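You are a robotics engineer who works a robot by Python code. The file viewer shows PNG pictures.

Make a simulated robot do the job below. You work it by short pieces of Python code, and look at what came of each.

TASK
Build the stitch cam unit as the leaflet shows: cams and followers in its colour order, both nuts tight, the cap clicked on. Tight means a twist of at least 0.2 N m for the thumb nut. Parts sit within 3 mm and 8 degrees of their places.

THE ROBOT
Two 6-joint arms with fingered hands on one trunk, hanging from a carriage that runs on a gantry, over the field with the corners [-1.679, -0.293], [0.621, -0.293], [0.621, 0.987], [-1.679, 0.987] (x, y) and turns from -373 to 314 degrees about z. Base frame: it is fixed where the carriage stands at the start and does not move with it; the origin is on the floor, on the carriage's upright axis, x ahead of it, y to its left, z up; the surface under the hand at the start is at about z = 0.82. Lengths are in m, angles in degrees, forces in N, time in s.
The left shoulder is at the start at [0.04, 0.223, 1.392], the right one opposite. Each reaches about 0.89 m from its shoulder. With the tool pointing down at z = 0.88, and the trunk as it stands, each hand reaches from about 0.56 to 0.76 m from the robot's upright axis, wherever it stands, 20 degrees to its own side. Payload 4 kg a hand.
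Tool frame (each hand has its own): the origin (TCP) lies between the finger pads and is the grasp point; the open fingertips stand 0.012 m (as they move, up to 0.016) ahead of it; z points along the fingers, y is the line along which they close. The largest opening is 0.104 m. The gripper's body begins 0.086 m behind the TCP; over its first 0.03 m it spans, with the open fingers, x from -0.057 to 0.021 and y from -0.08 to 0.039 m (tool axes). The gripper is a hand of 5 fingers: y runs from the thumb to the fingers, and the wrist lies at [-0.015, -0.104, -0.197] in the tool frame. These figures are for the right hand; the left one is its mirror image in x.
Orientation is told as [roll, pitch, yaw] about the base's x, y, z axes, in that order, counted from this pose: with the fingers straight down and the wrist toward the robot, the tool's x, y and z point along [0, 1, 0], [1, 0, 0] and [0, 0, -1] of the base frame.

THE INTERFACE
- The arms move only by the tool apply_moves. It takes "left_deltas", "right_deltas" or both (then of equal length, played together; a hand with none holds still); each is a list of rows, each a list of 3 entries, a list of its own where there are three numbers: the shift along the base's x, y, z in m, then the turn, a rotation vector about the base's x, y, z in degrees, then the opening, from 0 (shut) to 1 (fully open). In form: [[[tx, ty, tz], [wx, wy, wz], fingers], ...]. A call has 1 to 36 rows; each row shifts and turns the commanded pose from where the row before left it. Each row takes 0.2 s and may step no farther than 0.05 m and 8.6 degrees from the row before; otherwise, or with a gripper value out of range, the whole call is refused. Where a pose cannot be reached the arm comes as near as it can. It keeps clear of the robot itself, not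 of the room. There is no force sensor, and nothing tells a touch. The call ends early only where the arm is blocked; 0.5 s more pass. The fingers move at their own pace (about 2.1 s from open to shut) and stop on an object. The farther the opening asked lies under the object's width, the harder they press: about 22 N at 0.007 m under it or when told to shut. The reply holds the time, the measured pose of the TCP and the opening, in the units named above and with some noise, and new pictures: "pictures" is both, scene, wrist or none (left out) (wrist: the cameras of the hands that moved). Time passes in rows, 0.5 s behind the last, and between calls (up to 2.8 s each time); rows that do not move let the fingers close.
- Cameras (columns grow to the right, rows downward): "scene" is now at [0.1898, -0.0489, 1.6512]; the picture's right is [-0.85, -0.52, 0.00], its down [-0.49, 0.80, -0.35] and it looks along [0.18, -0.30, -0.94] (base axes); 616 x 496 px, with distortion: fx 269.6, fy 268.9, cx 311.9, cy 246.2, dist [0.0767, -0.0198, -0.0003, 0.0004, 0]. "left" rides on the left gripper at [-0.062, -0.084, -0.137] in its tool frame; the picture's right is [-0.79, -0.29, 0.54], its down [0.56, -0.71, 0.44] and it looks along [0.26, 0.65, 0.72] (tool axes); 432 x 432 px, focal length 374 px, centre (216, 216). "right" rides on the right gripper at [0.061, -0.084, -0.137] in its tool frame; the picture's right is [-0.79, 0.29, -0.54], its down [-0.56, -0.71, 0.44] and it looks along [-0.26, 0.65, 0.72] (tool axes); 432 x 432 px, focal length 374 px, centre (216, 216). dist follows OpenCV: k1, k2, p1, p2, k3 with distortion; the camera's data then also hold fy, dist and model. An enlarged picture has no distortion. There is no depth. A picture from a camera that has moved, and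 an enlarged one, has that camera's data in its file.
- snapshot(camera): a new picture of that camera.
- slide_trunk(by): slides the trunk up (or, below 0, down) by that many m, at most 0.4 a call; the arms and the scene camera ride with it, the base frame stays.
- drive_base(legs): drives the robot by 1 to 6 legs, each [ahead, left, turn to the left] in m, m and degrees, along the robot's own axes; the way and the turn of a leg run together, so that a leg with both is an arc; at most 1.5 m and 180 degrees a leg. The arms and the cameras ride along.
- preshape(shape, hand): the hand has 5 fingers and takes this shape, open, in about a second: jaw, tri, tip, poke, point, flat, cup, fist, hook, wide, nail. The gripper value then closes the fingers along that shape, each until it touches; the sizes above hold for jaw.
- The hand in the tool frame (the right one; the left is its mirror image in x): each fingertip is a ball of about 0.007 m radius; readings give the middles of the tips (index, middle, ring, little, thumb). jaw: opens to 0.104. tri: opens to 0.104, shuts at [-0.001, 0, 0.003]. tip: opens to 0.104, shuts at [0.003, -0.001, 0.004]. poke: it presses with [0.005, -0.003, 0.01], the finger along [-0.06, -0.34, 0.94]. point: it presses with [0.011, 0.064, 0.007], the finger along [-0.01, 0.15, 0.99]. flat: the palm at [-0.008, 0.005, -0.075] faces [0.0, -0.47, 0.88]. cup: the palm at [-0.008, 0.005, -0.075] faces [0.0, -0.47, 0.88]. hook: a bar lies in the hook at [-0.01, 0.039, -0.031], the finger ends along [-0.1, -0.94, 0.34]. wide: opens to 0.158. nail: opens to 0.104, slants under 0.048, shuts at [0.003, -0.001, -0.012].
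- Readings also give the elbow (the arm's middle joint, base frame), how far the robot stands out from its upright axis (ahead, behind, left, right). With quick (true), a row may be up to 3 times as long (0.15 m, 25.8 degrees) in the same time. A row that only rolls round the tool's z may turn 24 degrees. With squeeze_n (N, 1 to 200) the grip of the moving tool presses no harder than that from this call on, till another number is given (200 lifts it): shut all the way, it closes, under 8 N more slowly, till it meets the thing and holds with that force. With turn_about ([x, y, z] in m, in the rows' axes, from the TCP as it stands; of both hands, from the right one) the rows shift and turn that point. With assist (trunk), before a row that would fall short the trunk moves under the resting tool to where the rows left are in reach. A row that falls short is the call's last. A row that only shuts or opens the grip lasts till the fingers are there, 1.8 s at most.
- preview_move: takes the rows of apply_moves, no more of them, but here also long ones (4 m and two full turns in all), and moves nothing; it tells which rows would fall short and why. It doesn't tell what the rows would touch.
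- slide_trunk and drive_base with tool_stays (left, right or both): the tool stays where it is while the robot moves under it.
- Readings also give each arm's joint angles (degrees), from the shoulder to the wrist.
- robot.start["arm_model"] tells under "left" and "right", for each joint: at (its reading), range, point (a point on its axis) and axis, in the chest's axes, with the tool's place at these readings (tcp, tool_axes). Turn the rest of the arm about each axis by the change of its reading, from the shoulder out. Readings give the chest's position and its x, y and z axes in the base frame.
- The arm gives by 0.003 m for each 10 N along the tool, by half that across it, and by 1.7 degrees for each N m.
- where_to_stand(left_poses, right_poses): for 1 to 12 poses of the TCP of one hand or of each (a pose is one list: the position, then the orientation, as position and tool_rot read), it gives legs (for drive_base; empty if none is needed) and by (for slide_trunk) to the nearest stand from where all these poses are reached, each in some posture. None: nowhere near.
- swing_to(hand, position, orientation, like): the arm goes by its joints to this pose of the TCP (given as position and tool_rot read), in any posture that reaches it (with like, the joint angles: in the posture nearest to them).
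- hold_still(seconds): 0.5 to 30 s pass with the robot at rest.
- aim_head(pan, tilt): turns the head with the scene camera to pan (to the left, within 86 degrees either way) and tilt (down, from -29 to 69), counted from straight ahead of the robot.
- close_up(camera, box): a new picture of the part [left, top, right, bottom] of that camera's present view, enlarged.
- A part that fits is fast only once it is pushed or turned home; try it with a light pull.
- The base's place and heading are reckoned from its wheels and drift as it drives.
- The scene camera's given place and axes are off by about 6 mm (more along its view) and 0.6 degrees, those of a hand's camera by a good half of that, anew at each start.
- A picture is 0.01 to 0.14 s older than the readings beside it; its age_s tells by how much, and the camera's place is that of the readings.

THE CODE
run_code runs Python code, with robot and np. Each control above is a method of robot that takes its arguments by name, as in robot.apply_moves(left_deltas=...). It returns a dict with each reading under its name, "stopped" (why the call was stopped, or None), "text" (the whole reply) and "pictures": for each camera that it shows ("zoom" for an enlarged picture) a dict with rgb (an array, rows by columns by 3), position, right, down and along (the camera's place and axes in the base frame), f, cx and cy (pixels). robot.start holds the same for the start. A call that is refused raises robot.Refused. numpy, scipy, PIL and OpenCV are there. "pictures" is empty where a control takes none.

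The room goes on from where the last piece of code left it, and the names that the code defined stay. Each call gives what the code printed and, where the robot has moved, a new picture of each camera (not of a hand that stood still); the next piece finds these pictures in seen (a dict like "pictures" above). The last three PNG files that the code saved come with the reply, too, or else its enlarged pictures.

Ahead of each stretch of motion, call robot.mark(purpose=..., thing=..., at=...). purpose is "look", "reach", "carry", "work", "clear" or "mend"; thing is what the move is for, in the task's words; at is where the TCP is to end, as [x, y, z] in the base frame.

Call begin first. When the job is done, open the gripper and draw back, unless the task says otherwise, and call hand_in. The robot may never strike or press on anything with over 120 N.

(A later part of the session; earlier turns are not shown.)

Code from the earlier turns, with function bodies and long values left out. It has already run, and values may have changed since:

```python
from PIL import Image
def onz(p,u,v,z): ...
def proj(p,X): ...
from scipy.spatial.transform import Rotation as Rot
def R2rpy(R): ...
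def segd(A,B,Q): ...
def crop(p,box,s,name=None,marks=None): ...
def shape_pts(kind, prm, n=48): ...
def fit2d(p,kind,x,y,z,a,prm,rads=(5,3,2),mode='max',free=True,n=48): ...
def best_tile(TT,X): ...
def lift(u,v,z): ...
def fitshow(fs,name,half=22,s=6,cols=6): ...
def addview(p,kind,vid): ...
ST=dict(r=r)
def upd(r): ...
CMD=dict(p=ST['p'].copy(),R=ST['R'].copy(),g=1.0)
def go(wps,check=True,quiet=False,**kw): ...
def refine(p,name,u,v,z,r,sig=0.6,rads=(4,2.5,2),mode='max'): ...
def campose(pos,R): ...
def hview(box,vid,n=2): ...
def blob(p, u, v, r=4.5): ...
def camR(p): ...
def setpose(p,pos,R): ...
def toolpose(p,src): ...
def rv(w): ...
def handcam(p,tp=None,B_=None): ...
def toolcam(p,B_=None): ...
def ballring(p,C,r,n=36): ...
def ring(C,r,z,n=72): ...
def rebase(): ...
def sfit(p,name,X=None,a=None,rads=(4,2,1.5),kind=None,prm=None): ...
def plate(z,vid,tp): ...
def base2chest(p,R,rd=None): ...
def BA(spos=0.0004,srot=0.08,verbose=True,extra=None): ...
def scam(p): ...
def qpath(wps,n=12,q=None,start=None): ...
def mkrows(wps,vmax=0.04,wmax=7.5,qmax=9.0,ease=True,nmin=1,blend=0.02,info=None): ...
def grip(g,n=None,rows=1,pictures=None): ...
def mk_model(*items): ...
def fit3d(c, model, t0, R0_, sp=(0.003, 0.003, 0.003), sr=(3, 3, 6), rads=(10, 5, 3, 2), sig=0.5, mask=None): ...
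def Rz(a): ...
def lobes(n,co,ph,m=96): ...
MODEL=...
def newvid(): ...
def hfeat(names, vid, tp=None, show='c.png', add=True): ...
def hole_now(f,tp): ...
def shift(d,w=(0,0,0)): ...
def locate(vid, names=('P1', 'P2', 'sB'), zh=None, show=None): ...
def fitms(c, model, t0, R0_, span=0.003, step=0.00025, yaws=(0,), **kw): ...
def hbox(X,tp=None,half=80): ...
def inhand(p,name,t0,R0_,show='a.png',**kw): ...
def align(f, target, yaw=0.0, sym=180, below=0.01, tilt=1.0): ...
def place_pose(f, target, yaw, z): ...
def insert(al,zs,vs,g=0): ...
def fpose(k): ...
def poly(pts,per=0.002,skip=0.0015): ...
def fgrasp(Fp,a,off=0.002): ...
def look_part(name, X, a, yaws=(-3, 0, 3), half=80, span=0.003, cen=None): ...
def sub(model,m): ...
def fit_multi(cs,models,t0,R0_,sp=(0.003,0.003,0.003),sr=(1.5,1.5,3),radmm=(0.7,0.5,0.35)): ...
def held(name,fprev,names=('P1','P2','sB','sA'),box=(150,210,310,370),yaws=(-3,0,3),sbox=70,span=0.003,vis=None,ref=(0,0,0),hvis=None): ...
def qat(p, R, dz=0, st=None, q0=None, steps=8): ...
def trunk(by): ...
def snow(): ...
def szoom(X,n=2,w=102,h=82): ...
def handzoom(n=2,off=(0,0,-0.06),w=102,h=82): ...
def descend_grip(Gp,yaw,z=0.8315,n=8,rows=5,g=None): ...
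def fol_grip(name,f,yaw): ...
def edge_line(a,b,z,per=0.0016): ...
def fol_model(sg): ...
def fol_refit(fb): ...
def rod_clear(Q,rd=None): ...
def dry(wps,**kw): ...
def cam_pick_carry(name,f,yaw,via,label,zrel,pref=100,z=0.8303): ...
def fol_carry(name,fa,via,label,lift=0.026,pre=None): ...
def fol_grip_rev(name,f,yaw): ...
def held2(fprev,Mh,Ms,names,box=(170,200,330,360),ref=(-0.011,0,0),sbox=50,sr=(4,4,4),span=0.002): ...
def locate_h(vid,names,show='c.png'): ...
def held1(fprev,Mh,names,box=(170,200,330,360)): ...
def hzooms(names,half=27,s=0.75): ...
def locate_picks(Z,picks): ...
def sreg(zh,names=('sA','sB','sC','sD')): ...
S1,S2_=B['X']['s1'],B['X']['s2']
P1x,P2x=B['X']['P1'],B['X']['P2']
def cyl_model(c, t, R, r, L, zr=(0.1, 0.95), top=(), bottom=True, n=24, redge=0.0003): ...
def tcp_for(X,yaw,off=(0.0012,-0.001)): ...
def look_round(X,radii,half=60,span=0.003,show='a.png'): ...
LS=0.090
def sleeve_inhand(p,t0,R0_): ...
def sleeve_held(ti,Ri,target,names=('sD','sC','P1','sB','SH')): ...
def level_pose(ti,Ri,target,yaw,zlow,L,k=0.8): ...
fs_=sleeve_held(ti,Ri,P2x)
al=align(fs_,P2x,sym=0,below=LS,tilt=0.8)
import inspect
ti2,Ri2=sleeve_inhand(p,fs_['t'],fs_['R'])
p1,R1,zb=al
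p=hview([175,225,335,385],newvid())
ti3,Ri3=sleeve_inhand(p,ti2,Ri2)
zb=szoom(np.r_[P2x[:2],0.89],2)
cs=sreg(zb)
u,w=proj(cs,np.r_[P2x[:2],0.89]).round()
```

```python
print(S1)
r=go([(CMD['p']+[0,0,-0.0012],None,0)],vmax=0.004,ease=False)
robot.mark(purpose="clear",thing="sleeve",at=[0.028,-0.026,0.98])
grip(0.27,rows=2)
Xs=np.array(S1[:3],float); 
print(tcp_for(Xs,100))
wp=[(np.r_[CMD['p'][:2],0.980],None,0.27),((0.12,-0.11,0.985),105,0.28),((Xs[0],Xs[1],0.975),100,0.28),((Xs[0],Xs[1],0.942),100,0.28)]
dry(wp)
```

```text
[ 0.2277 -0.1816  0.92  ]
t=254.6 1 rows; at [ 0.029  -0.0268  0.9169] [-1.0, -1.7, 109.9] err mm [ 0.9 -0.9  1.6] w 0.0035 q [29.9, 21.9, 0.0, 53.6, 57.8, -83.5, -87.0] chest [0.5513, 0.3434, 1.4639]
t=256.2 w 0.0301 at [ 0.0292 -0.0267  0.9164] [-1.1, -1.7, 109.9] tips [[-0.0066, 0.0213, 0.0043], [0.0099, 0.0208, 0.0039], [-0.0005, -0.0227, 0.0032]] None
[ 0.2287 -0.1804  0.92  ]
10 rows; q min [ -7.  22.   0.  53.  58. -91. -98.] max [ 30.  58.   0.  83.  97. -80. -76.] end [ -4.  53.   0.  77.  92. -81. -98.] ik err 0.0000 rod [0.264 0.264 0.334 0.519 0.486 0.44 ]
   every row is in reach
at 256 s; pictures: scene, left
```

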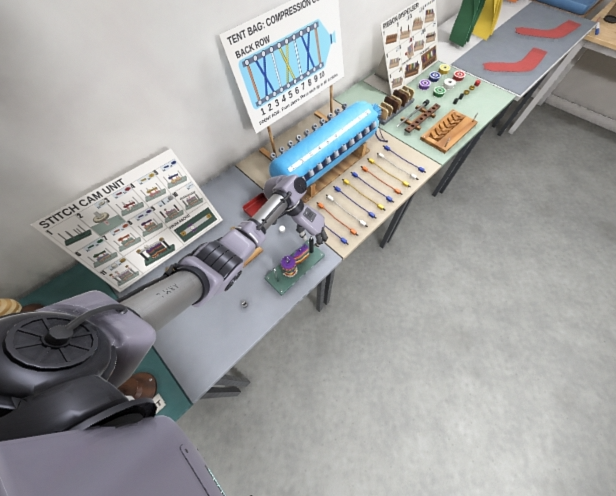

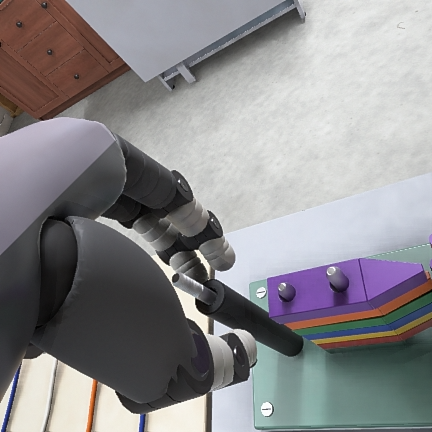

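```python
robot.mark(purpose="reach",thing="sleeve",at=[0.228,-0.181,0.912])
G=tcp_for(Xs,100)
wp=[(np.r_[CMD['p'][:2],0.982],None,0.27),((G[0],G[1],0.975),100,0.28),((G[0],G[1],0.942),100,0.28)]
r=go(wp,blend=0.012)
fr=look_round(Xs,[0.0077,0.0036])
```

```text
t=258.7 10 rows; at [ 0.2281 -0.1799  0.9453] [-0.1, 0.2, 99.9] err mm [-0.6  0.5  3.3] w 0.0298 q [-4.6, 53.9, 0.0, 77.8, 92.7, -81.2, -97.7] chest [0.5514, 0.3433, 1.4639]
seen off mm [-0.07  0.89  0.1 ] inl 0.53
at 259 s; pictures: scene, left, a.png
```

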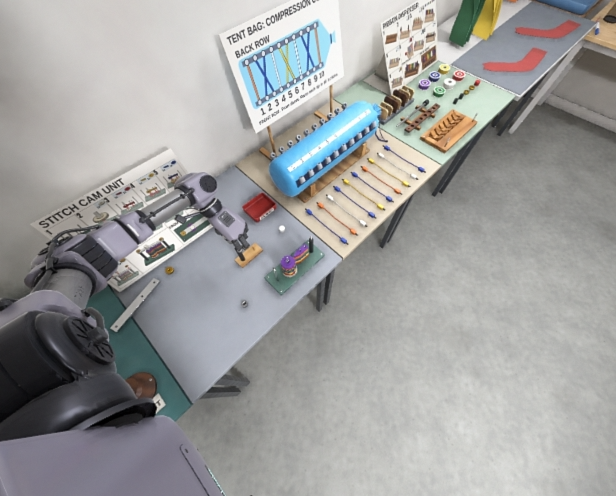

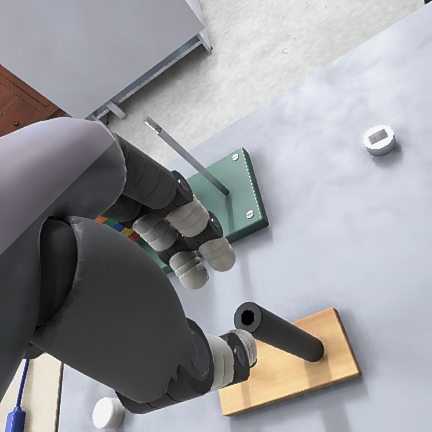

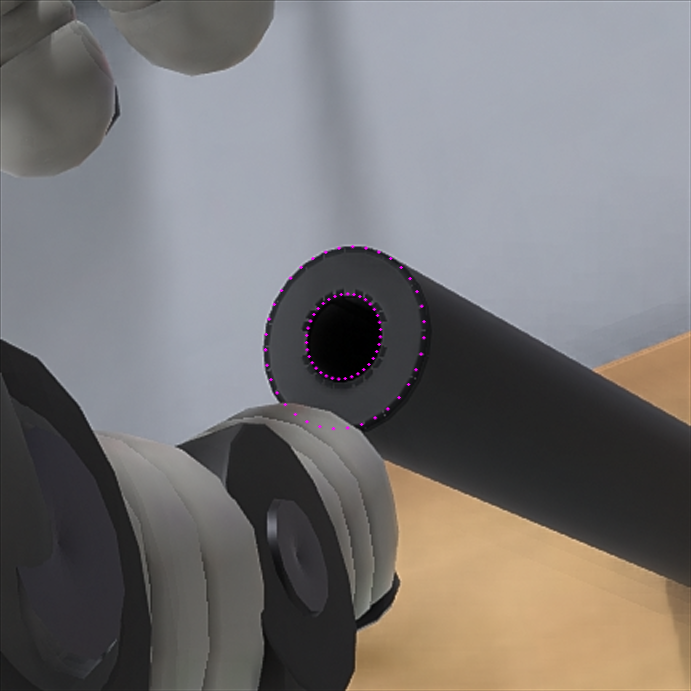

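```python
ZB=robot.close_up(camera='scene',box=[95,250,195,350])['pictures']['zoom']
ZC=robot.close_up(camera='scene',box=[232,180,332,280])['pictures']['zoom']
HC=hview([70,375,142,432],newvid()); HK=hview([344,104,416,176],newvid())
print(ZB['rgb'].shape,HC['rgb'].shape,HK['rgb'].shape)
Image.fromarray(np.hstack([ZB['rgb'],ZC['rgb']])).resize((ZB['rgb'].shape[1]*3,int(ZB['rgb'].shape[0]*1.5)),Image.BICUBIC).save('b.png')
Image.fromarray(HC['rgb']).save('c.png'); Image.fromarray(HK['rgb']).save('d.png')
```

```text
(500, 616, 3) (432, 432, 3) (432, 432, 3)
at 259 s; pictures: b.png, c.png, d.png
```

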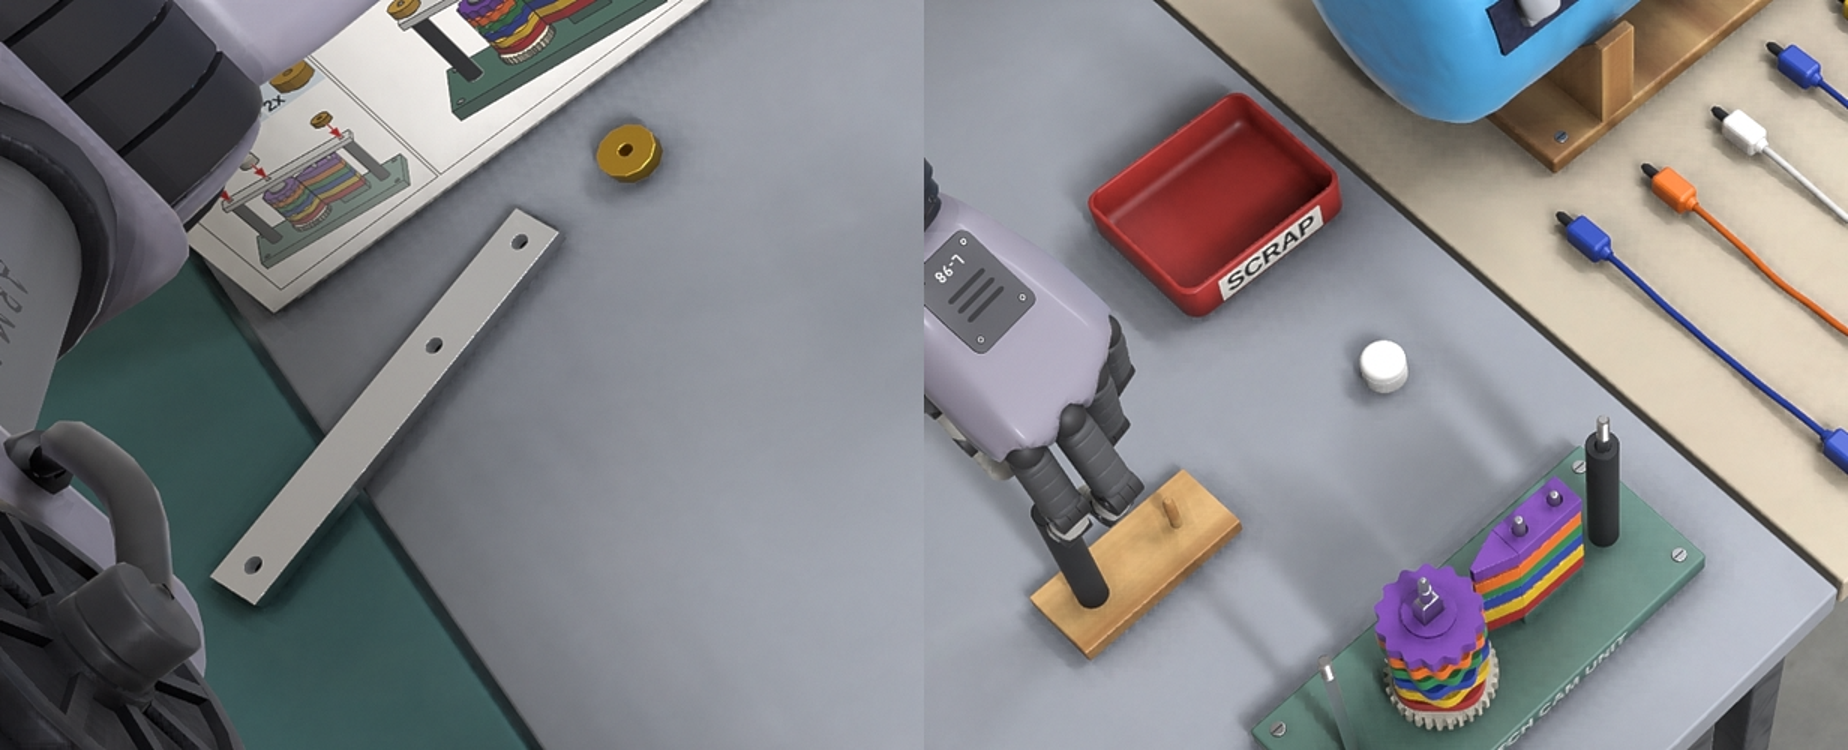

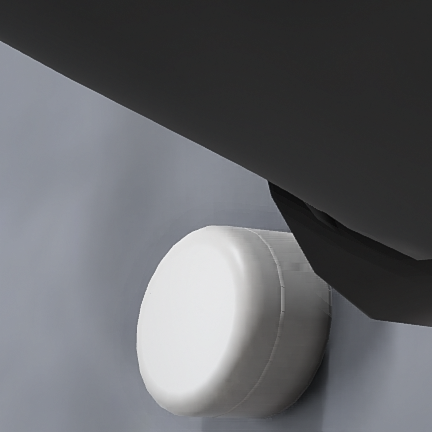

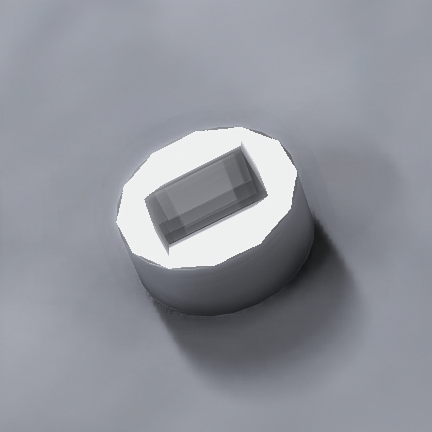

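```python
G=tcp_for(fr['t'],100)
r=go([((G[0],G[1],0.912),100,0.28)],vmax=0.011,qmax=4)
grip(0.0,8,rows=4)
robot.mark(purpose="carry",thing="sleeve",at=[0.193,-0.027,0.917])
r=go([(CMD['p']+[0,0,0.03],None,0),(CMD['p']+[0,0,0.065],None,0)],vmax=[0.012,0.02],ease=False)
p=hview([175,225,335,385],newvid()); ti,Ri=sleeve_inhand(p,np.array([0.001,-0.0005,-0.0062]),np.diag([1.,-1,-1]))
print(ti*1e3,np.degrees(Rot.from_matrix(Ri@np.diag([1.,-1,-1])).as_rotvec()))
M=cyl_model(toolcam(p),ti,Ri,0.008,LS,zr=(0.45,0.95),top=(0.0036,)); _=crop(p,[0,0,432,432],1.5,'a.png',marks=proj(toolcam(p),ti+M[0]@Ri.T))
```

```text
t=259.9 4 rows; at [ 0.2303 -0.1805  0.914 ] [-0.1, 0.2, 99.9] err mm [ 1.6 -1.   2. ] w 0.0298 q [-1.1, 48.9, 0.0, 71.2, 87.7, -82.6, -102.0] chest [0.5514, 0.3434, 1.4638]
t=262.0 w 0.0082 at [ 0.2303 -0.1805  0.9142] [-0.1, 0.3, 99.9] tips [[-0.0061, 0.0089, 0.004], [0.011, 0.0089, 0.0037], [-0.0003, -0.0137, 0.0024]] None
t=263.5 5 rows; at [ 0.2279 -0.18    0.9785] [-0.1, 0.5, 99.9] err mm [-0.8 -0.5  1.5] w 0.0067 q [-8.9, 60.4, 0.0, 84.2, 98.8, -78.2, -93.8] chest [0.5514, 0.3435, 1.4638]
[ 2.1571  0.0541 -5.9567] [-0.0195 -0.0363 -0.    ]
at 263 s; pictures: scene, left, a.png
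```

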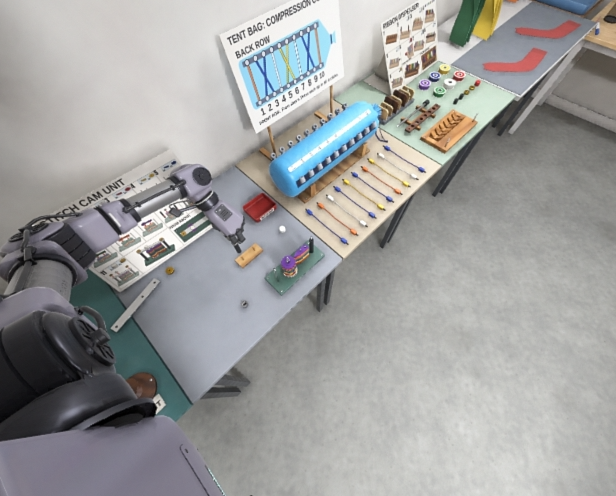

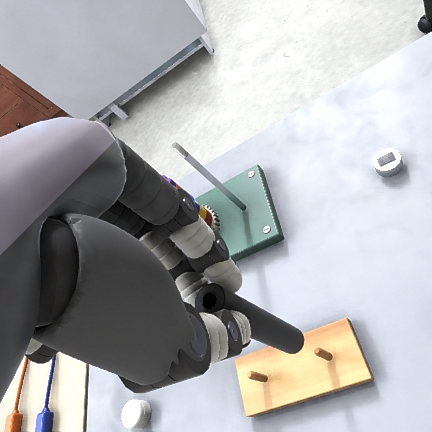

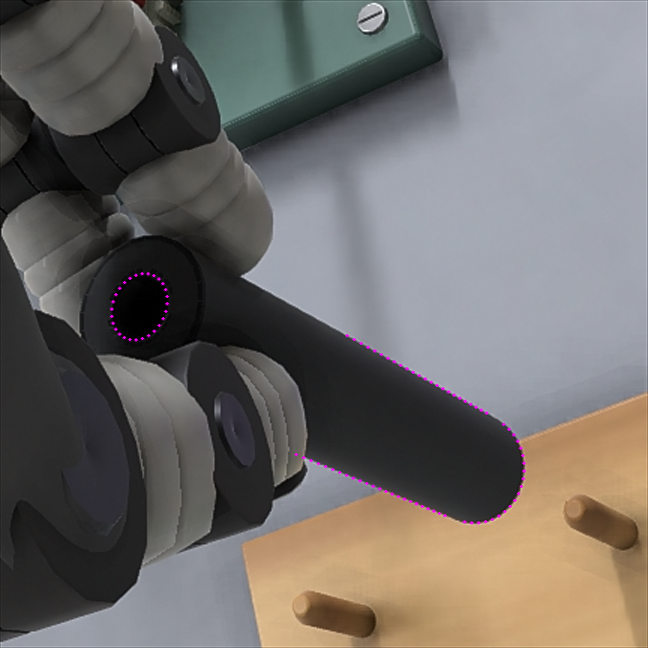

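```python
pp,Rp=level_pose(ti,Ri,P1x,105,0.953,LS)
print(pp,R2rpy(Rp))
wp=[((0.215,-0.12,1.042),102,0),(pp+[0,0,0.004],Rp,0),(pp,Rp,0)]
dry(wp)
r=go(wp,vmax=[0.035,0.035,0.01])
fs_=sleeve_held(ti,Ri,P1x,names=('sA','sB','sC','sD','SH'))
al=align(fs_,P1x,sym=0,below=LS,tilt=0.8)
```

```text
[ 0.1954 -0.0261  1.037 ] [  0.029    0.0156 105.    ]
6 rows; q min [-18.  56.   0.  84.  85. -78. -94.] max [ -9.  72.   0. 116. 106. -64. -59.] end [-12.  56.   0. 115.  85. -72. -59.] ik err 0.0000 rod [0.256 0.256 0.324 0.496 0.484 0.426]
   every row is in reach
t=265.3 7 rows; at [ 0.1964 -0.0268  1.0377] [-0.3, 0.0, 104.8] err mm [ 1.  -0.7  0.7] w 0.0067 q [-11.6, 56.0, 0.0, 115.2, 85.7, -72.5, -59.1] chest [0.5513, 0.3434, 1.4638]
  sA off mm [-0.03 -0.08] r 3.47 inl 0.69 
  sB off mm [ 0.29 -0.35] r 3.50 inl 0.88 
  sD off mm [0.   0.91] r 3.61 inl 0.25 REJECTED
  SH off mm [ 0.4  -0.29] r 1.03 inl 0.58 REJECTED
  true-read mm [-0.37  0.38 -0.13] [-0.04 -0.06  0.01] n 2 4 scene shift px [-0.5 -0.4] max res 0.8
  scene reg [-0.5 -0.3] 4
  joint fit moves the low end by [ 0.44 -0.39  1.23] inl [0.72, 0.97]
  off mm [ 1.1  -0.74] yaw 0.0 tilt [0.2 0.2] lower face z 0.9545
at 265 s; pictures: scene, left, a.png
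```

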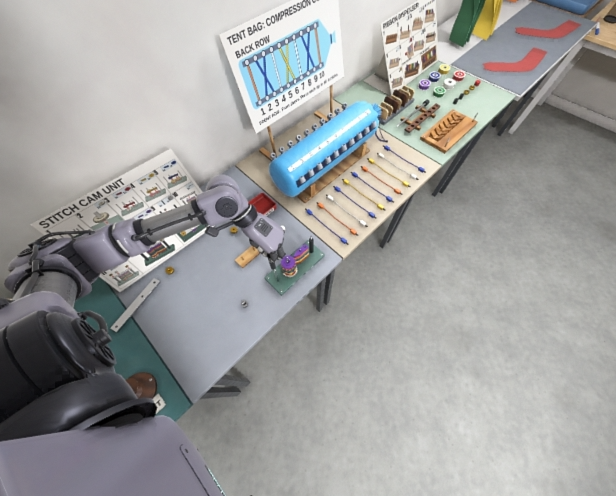

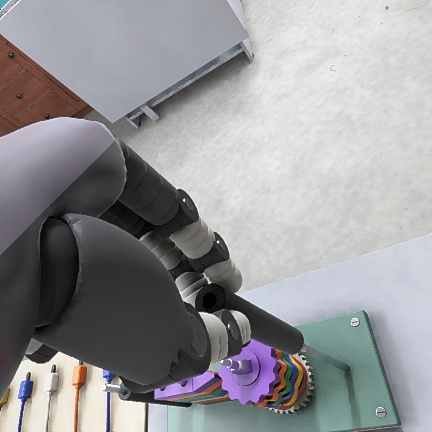

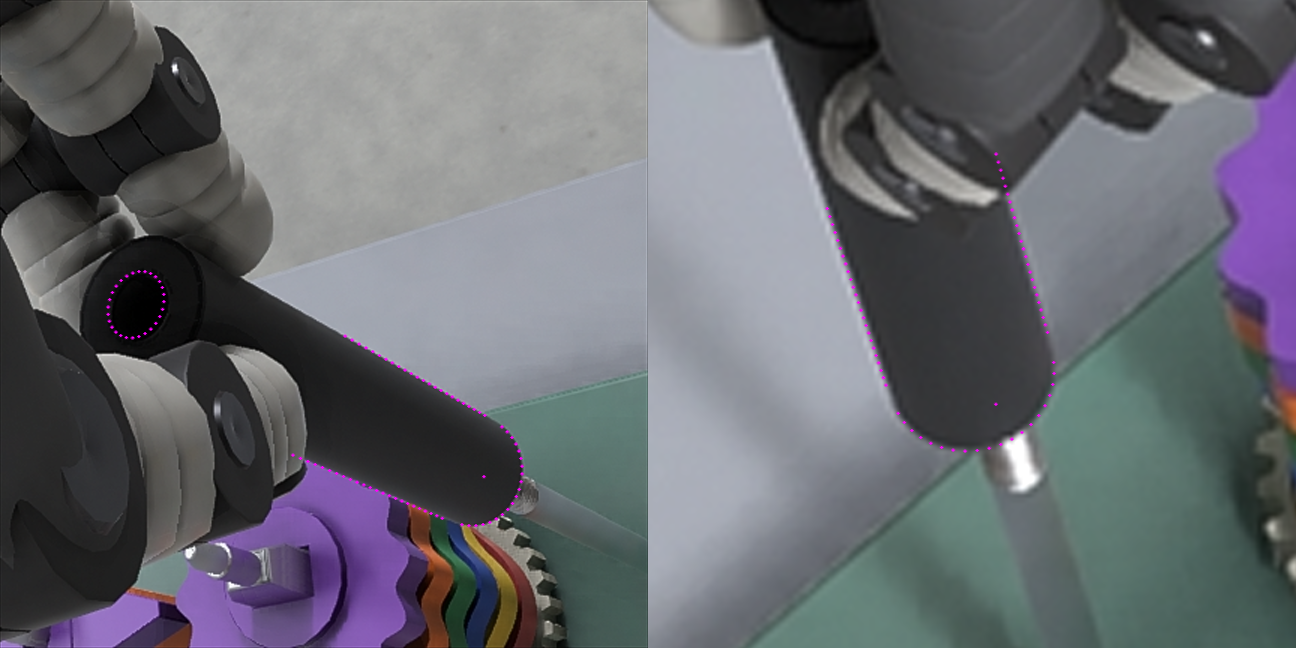

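```python
r=insert(al,[1.020],[0.004])
p=hview([175,225,335,385],newvid()); ti2,Ri2=sleeve_inhand(p,fs_['t'],fs_['R'])
print(ti*1e3, ti2*1e3, np.degrees(Rot.from_matrix(Ri2@Ri.T).as_rotvec()))
zb=szoom(np.r_[P1x[:2],0.94],2); cs=sreg(zb); u,w=proj(cs,np.r_[P1x[:2],0.94]).round()
Image.fromarray(np.hstack([crop(p,[0,0,432,432],1.5),crop(cs,[u-60,w-70,u+60,w+50],5.4+1e-6)])).save('a.png')
```

```text
t=266.7 5 rows; at [ 0.1952 -0.0253  1.0211] [-0.2, -0.1, 104.8] err mm [0.6 0.4 1.1] w 0.0064 q [-10.9, 52.3, 0.0, 113.3, 83.1, -74.4, -61.0] chest [0.5514, 0.3435, 1.4638]
[ 2.1571  0.0541 -5.9567] [ 1.9383 -0.5272 -6.6989] [ 0.0647  0.0998 -0.0025]
  scene reg [-0.6 -0.3] 4
at 267 s; pictures: scene, left, a.png
```

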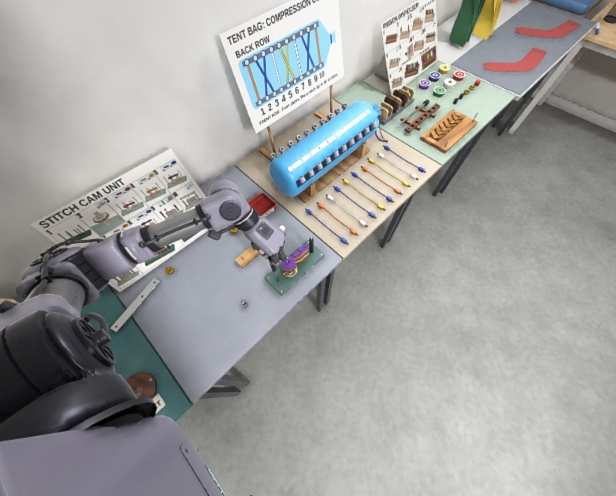

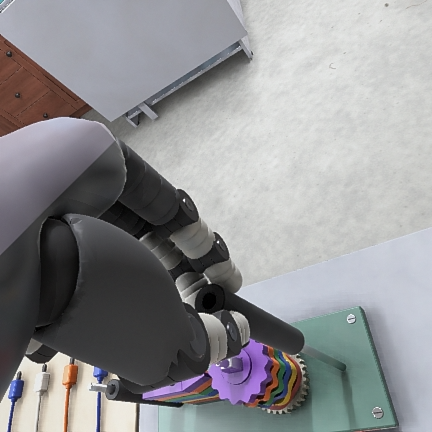

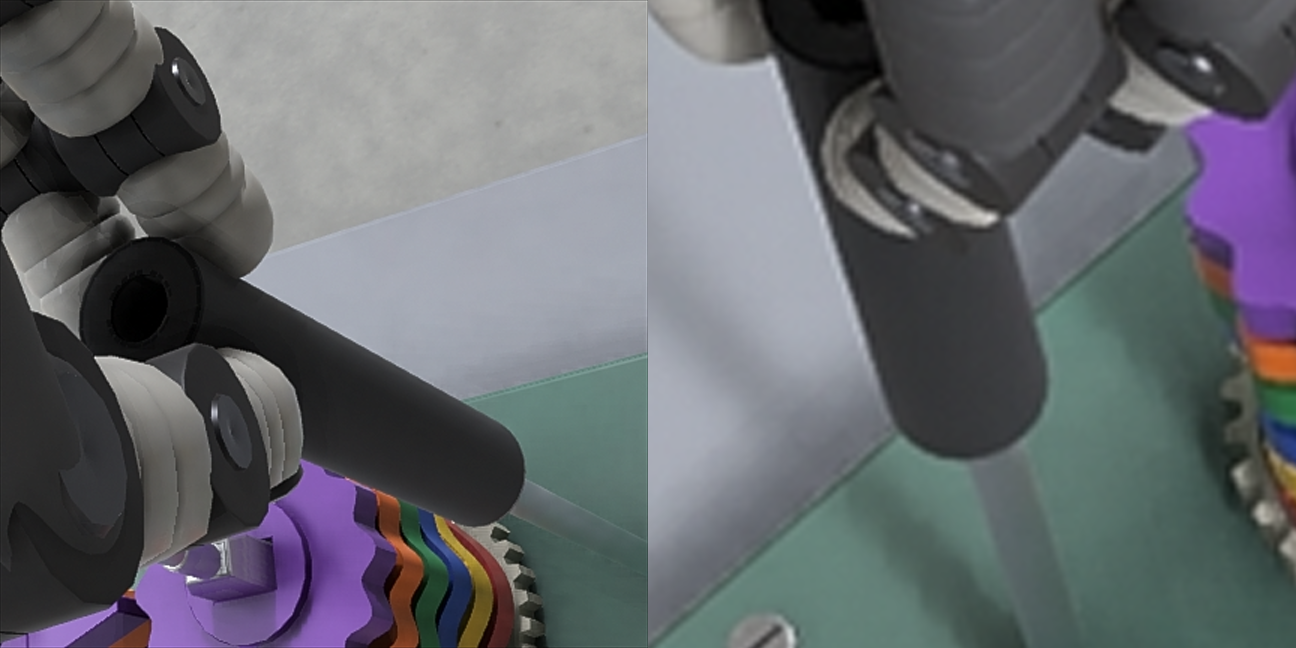

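```python
p1,R1,zb=al
r=go([(np.r_[p1[:2],1.0],R1,0),(np.r_[p1[:2],0.924],R1,0),(np.r_[p1[:2],0.9155],R1,0)],vmax=[0.012,0.02,0.005],ease=False,blend=0.0005,qmax=5)
p=hview([175,225,335,385],newvid()); ti3,Ri3=sleeve_inhand(p,ti2,Ri2)
print(ti3*1e3, np.degrees(Rot.from_matrix(Ri3@Ri2.T).as_rotvec()))
zb=szoom(np.r_[P1x[:2],0.89],2); cs=sreg(zb); u,w=proj(cs,np.r_[P1x[:2],0.89]).round()
Image.fromarray(np.hstack([crop(p,[0,0,432,432],1.5),crop(cs,[u-108,w-108,u+108,w+108],3+1e-6)])).save('a.png')
```

```text
t=268.7 8 rows; at [ 0.1951 -0.0261  0.9157] [-0.3, -0.1, 104.8] err mm [ 0.5 -0.4  0.2] w 0.0066 q [-6.4, 35.6, 0.0, 96.4, 71.3, -78.5, -76.2] chest [0.5513, 0.3435, 1.4638]
[ 1.8742  1.1378 -6.8701] [-0.5356  0.9179 -0.0004]
  scene reg [-0.2  0.1] 4
at 269 s; pictures: scene, left, a.png
```

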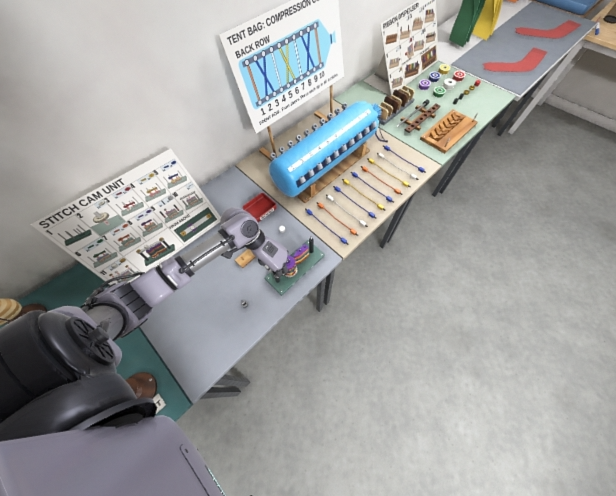

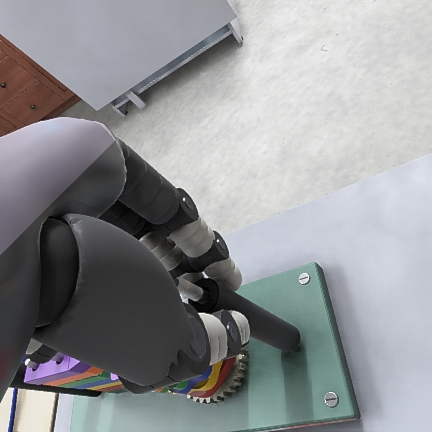

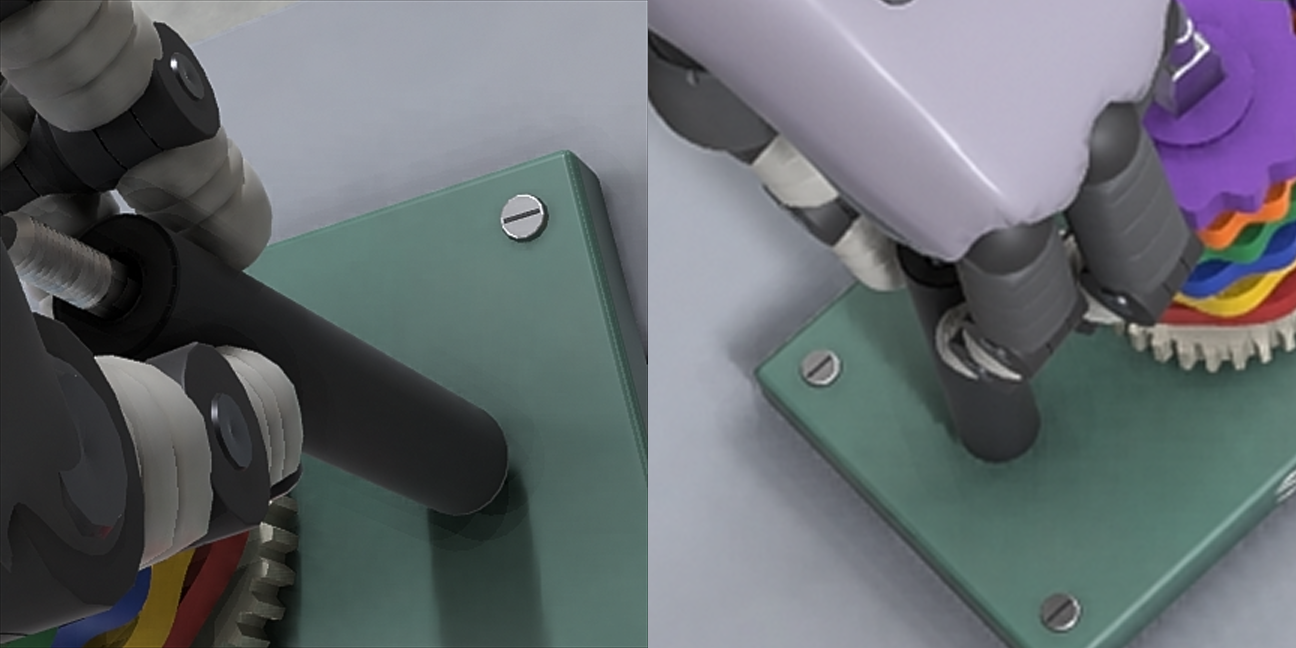

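```python
ti3,Ri3=sleeve_inhand(p,np.array([0.002,0,-0.011]),Ri2)
print(ti3*1e3, np.degrees(Rot.from_matrix(Ri3@Ri2.T).as_rotvec()))
fs2=sleeve_held(ti3,Ri3,P1x,names=('sA','sB','sC','sD'))
print(fs2['T'], fs2['T']+fs2['RR']@[0,0,-LS])
```

```text
[  1.8872   0.9597 -10.6473] [0.1665 0.2279 0.0002]
  sA off mm [0.03 0.23] r 3.36 inl 0.69 
  sB off mm [ 0.37 -0.33] r 3.55 inl 0.50 REJECTED
  sD off mm [ 3.19 -2.54] r 3.50 inl 0.00 REJECTED
  true-read mm [ 0.3  -0.43  1.07] [0.04 0.01 0.  ] n 1 4 scene shift px [-0.3  0.1] max res 0.7
  scene reg [-0.2  0. ] 4
  joint fit moves the low end by [ 0.81 -0.62  2.22] inl [0.77, 0.62]
[ 0.1915 -0.0249  0.9295] [ 0.1942 -0.0269  0.8395]
at 269 s; pictures: a.png
```

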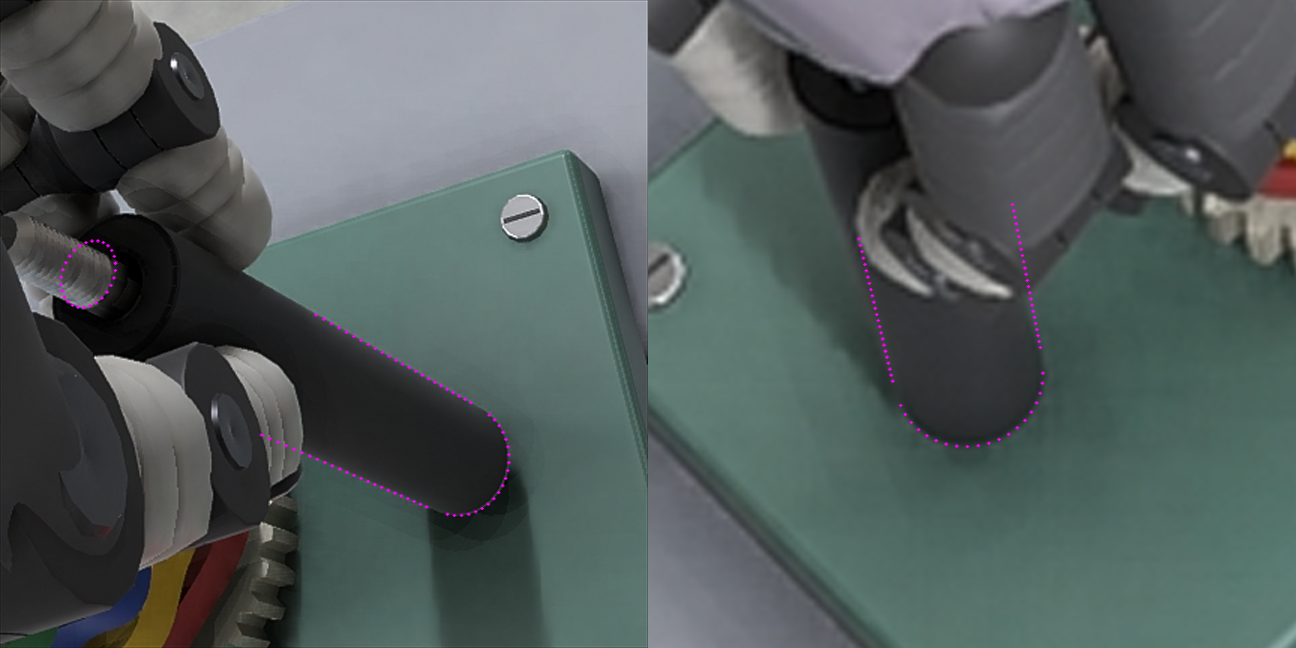

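```python
r=go([(CMD['p']+[0,0,-0.003],None,0)],vmax=0.004,ease=False)
robot.mark(purpose="clear",thing="sleeve",at=[0.195,-0.026,0.98])
grip(0.27,rows=2)
p=hview([175,225,335,385],newvid()); ti4,Ri4=sleeve_inhand(p,np.array([0.002,0,-0.010]),Ri2)
print(ti4*1e3, ST['p']+ST['R']@ti4)
M=cyl_model(toolcam(p),ti4,Ri4,0.008,LS,zr=(0.45,0.95),top=(0.0036,)); _=crop(p,[0,0,432,432],1.5,'a.png',marks=proj(toolcam(p),ti4+M[0]@Ri4.T))
print(MODEL.keys())
```

```text
t=269.2 1 rows; at [ 0.1955 -0.0266  0.9145] [-0.2, -0.1, 104.8] err mm [ 0.9 -0.9  2. ] w 0.0065 q [-6.4, 35.4, 0.0, 95.8, 71.1, -78.4, -76.6] chest [0.5512, 0.3435, 1.4638]
t=270.8 w 0.0286 at [ 0.1958 -0.0268  0.9144] [-0.3, -0.1, 104.8] tips [[-0.0068, 0.0221, 0.0048], [0.0104, 0.0216, 0.0036], [-0.0001, -0.0216, 0.0026]] None
[ 2.696   1.5628 -9.749 ] [ 0.1927 -0.026   0.9241]
dict_keys(['gear', 'cred', 'cyel', 'cblue', 'cgreen', 'corange', 'cpurple', 'fred', 'fyel', 'fblue', 'fgreen', 'forange', 'fpurple'])
at 271 s; pictures: scene, left, a.png
```

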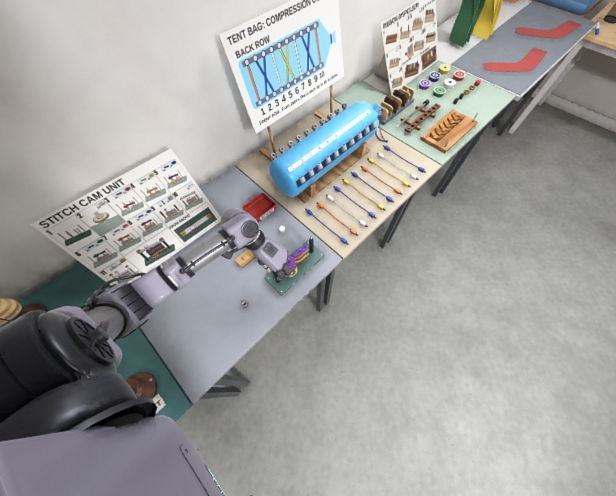

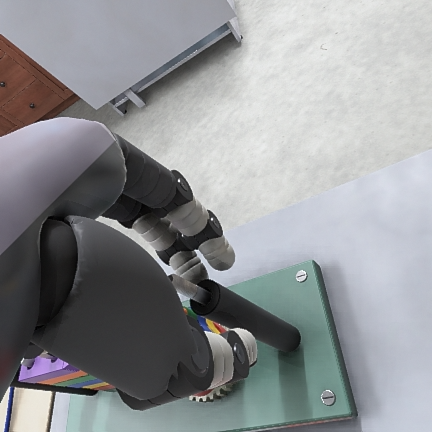

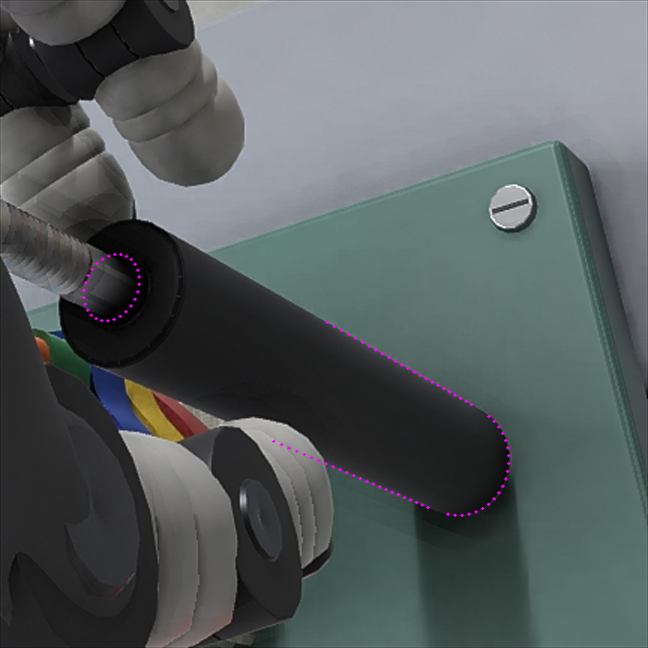

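```python
MODEL['collar']=mk_model(('circ',[0.0109],[0,0,0],48),('rect',[0.0125,0.0085],[0,0,0],32)) if 'rect' in inspect.getsource(shape_pts) else None
print(MODEL['collar'][0].max(0))
```

```text
[0.0109 0.0109 0.    ]
at 271 s; pictures: none, as the robot has not moved
```

```python
Xc=np.array([0.327,-0.048,0.8315])
f=fitms(handcam(HK),MODEL['collar'],Xc,Rz(-0.7),sp=(0.003,0.003,0.0007),sr=(0.2,0.2,5),yaws=(-3,0,3),span=0.004)
print(f['t'],Rot.from_matrix(f['R']).as_euler('ZYX',degrees=True),f['inl'])
ch=handcam(HK); th=np.linspace(0,2*np.pi,40); ring=f['t']+np.c_[0.0109*np.cos(th),0.0109*np.sin(th),0*th]; ring[:,2]=0.8207
_=crop(HK,[0,0,432,432],2,'a.png',marks=np.r_[f['pts'],proj(ch,ring)])
Xc=f['t'].copy(); G=tcp_for(Xc,105)
wp=[(np.r_[CMD['p'][:2],0.975],None,0.27),((0.27,-0.04,0.975),105,0.34),((G[0],G[1],0.92),105,0.36),((G[0],G[1],0.862),105,0.36)]
dry(wp)
```

```text
[ 0.3273 -0.0462  0.8312] [-1.1495 -0.017  -0.0463] 0.55
9 rows; q min [-37.  35.   0.  96.  71. -78. -86.] max [ -6.  62.   0. 115.  88. -51. -67.] end [-29.  43.   0. 100.  80. -60. -86.] ik err 0.0000 rod [0.158 0.158 0.194 0.363 0.365 0.293]
   every row is in reach
at 271 s; pictures: scene, a.png
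```

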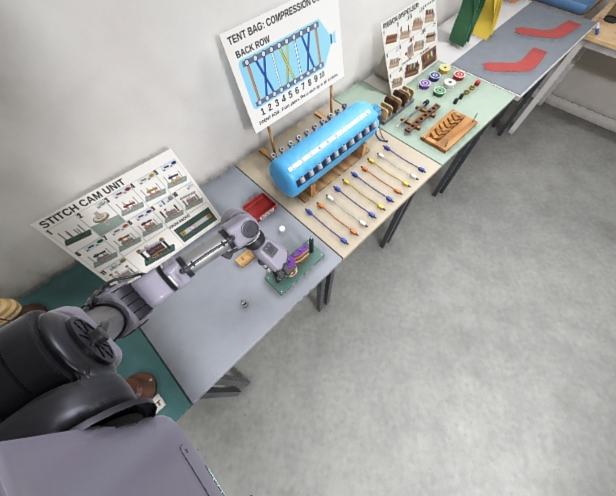

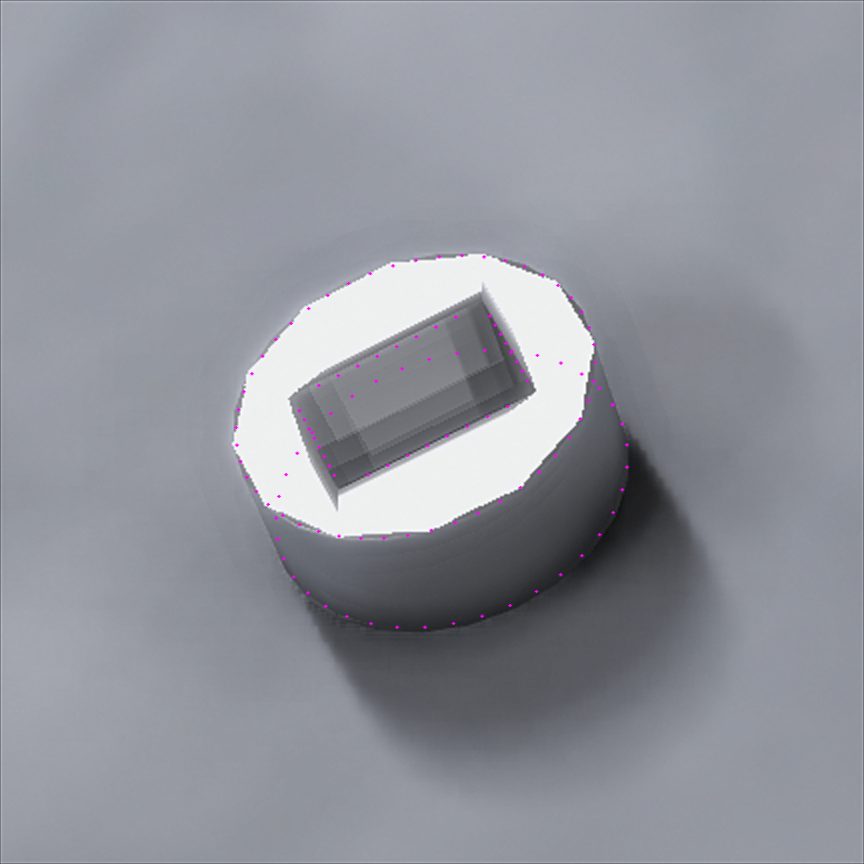

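```python
robot.mark(purpose="reach",thing="collar",at=[0.328,-0.045,0.831])
r=go(wp,blend=0.012)
fc=look_part('collar',Xc,-1.0,half=60)
```

```text
t=273.1 9 rows; at [ 0.3284 -0.0461  0.8663] [-0.2, 0.1, 104.8] err mm [ 0.2 -1.2  4.3] w 0.0368 q [-29.4, 44.1, 0.0, 101.1, 80.5, -60.0, -85.5] chest [0.5513, 0.3434, 1.4638]
collar seen off mm [-1.29 -0.21 -0.9 ] yaw -9.1 inl 0.49
at 273 s; pictures: scene, left, a.png
```

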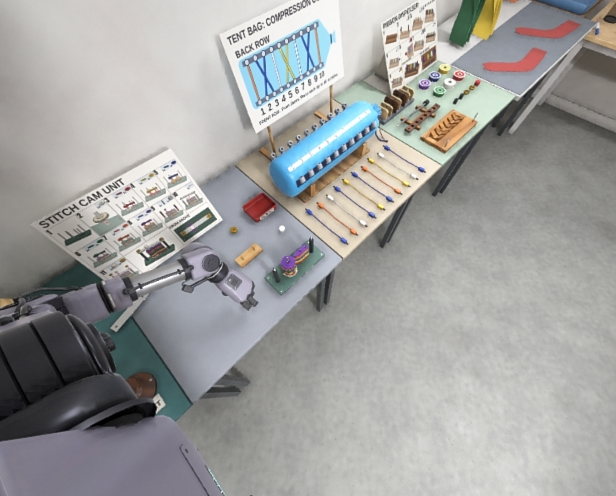

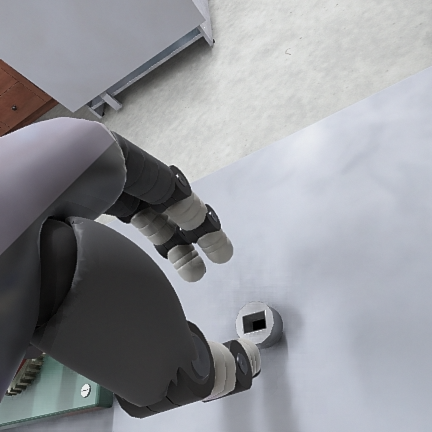

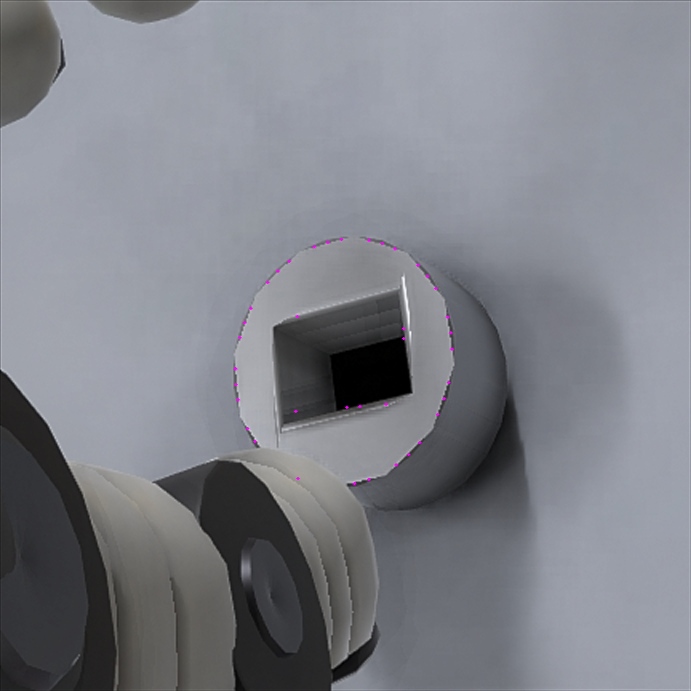

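```python
pc=hview(hbox(Xc,half=60),newvid()); c=handcam(pc)
C=np.array([onz(c,u/1.6,v/1.6,fc['t'][2]) for u,v in [(273,325),(400,289),(412,393),(282,430)]])
print(C.mean(0),fc['t']); 
for a,b in zip(C,np.roll(C,-1,0)): print(np.linalg.norm(b-a)*1e3, np.degrees(np.arctan2(*(b-a)[1::-1])))
MODEL['collar']=mk_model(('circ',[0.0109],[0,0,0],48),('rect',[0.0131,0.0092],[0,0,0],40))
fc=look_part('collar',fc['t'],-1.0,half=60,span=0.001)
```

```text
[ 0.3261 -0.0463  0.8303] [ 0.3261 -0.0464  0.8303]
13.117693621754263 0.0014527838306433558
9.27514547272362 -92.33896198965418
13.094281371471507 -178.80013729764474
9.547780011024557 87.8857030630329
collar seen off mm [0.15 0.04 0.45] yaw -1.0 inl 0.68
at 273 s; pictures: a.png
```

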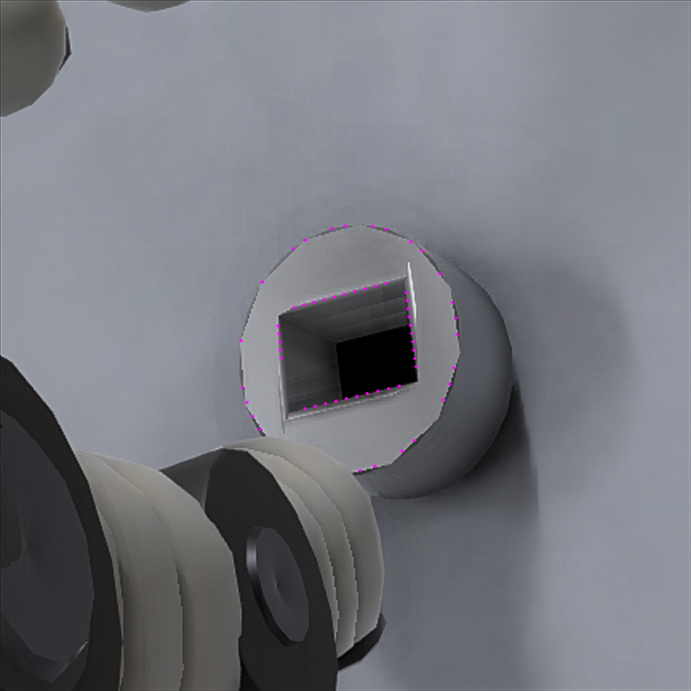

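```python
G=tcp_for(fc['t'],105,off=(0.0018,-0.0005))
r=descend_grip(G,105,z=0.8303,rows=4)
p=hview([150,210,310,370],newvid()); fa=inhand(p,'collar',ST['R'].T@(fc['t']-ST['p']),ST['R'].T@Rz(fc['a']),yaws=(-3,0,3),sp=(0.003,0.003,0.001),show='b.png')
```

```text
t=274.3 4 rows; at [ 0.3289 -0.0466  0.8327] [-0.1, 0.2, 104.8] err mm [ 1.1 -1.2  2.4] w 0.0369 q [-25.1, 38.4, 0.0, 93.6, 77.6, -62.6, -90.9] chest [0.5514, 0.3434, 1.4638]
t=276.4 w 0.0147 at [ 0.3289 -0.0465  0.833 ] [-0.1, 0.2, 104.8] tips [[-0.0071, 0.0157, 0.0042], [0.0095, 0.0149, 0.0039], [0.0006, -0.0147, 0.0032]] None
collar in tool: t [2.12 3.28 1.79] change [-0.22  2.46  0.49 -0.43  0.27  0.25] sd [0.43 0.35 0.73 0.78 0.74 0.73] inl 0.68
at 276 s; pictures: scene, left, b.png
```

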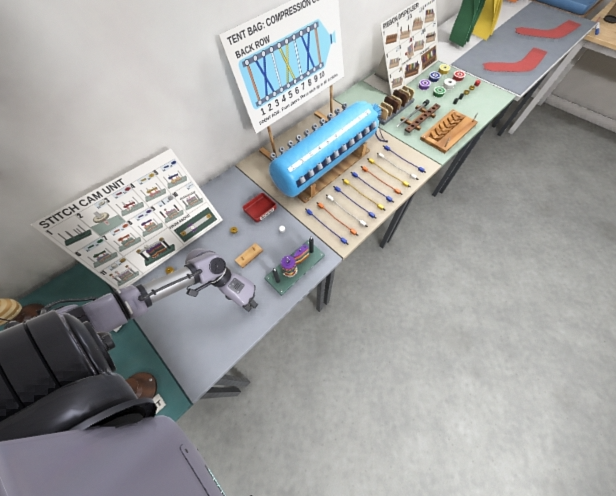

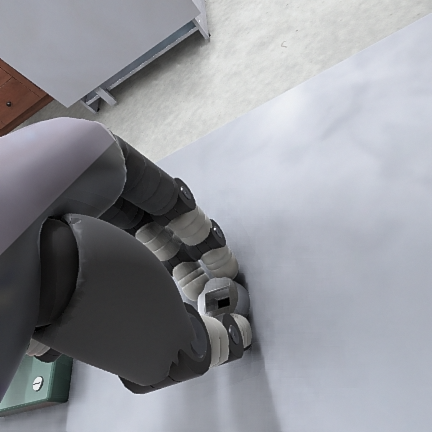

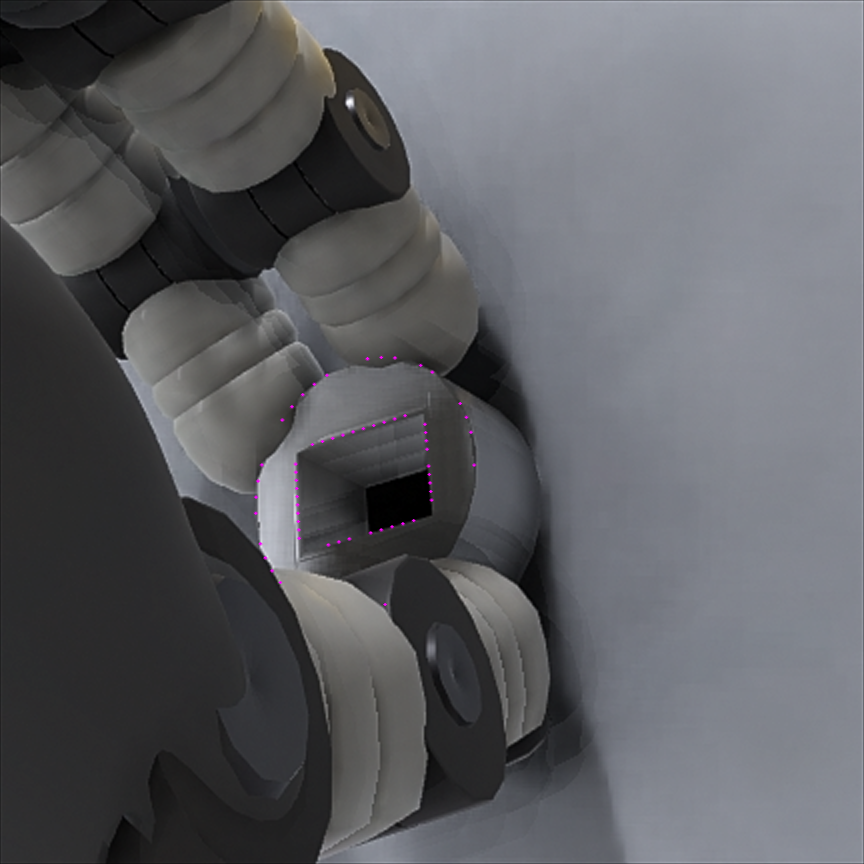

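```python
for k in ('cblue','cpurple','gear','fred'): print(k,np.unique(MODEL[k][0][:,2].round(4))*1e3)
```

```text
cblue [-2.  0.]
cpurple [-2.  0.]
gear [-2.  0.]
fred [0.]
at 276 s; pictures: none, as the robot has not moved
```

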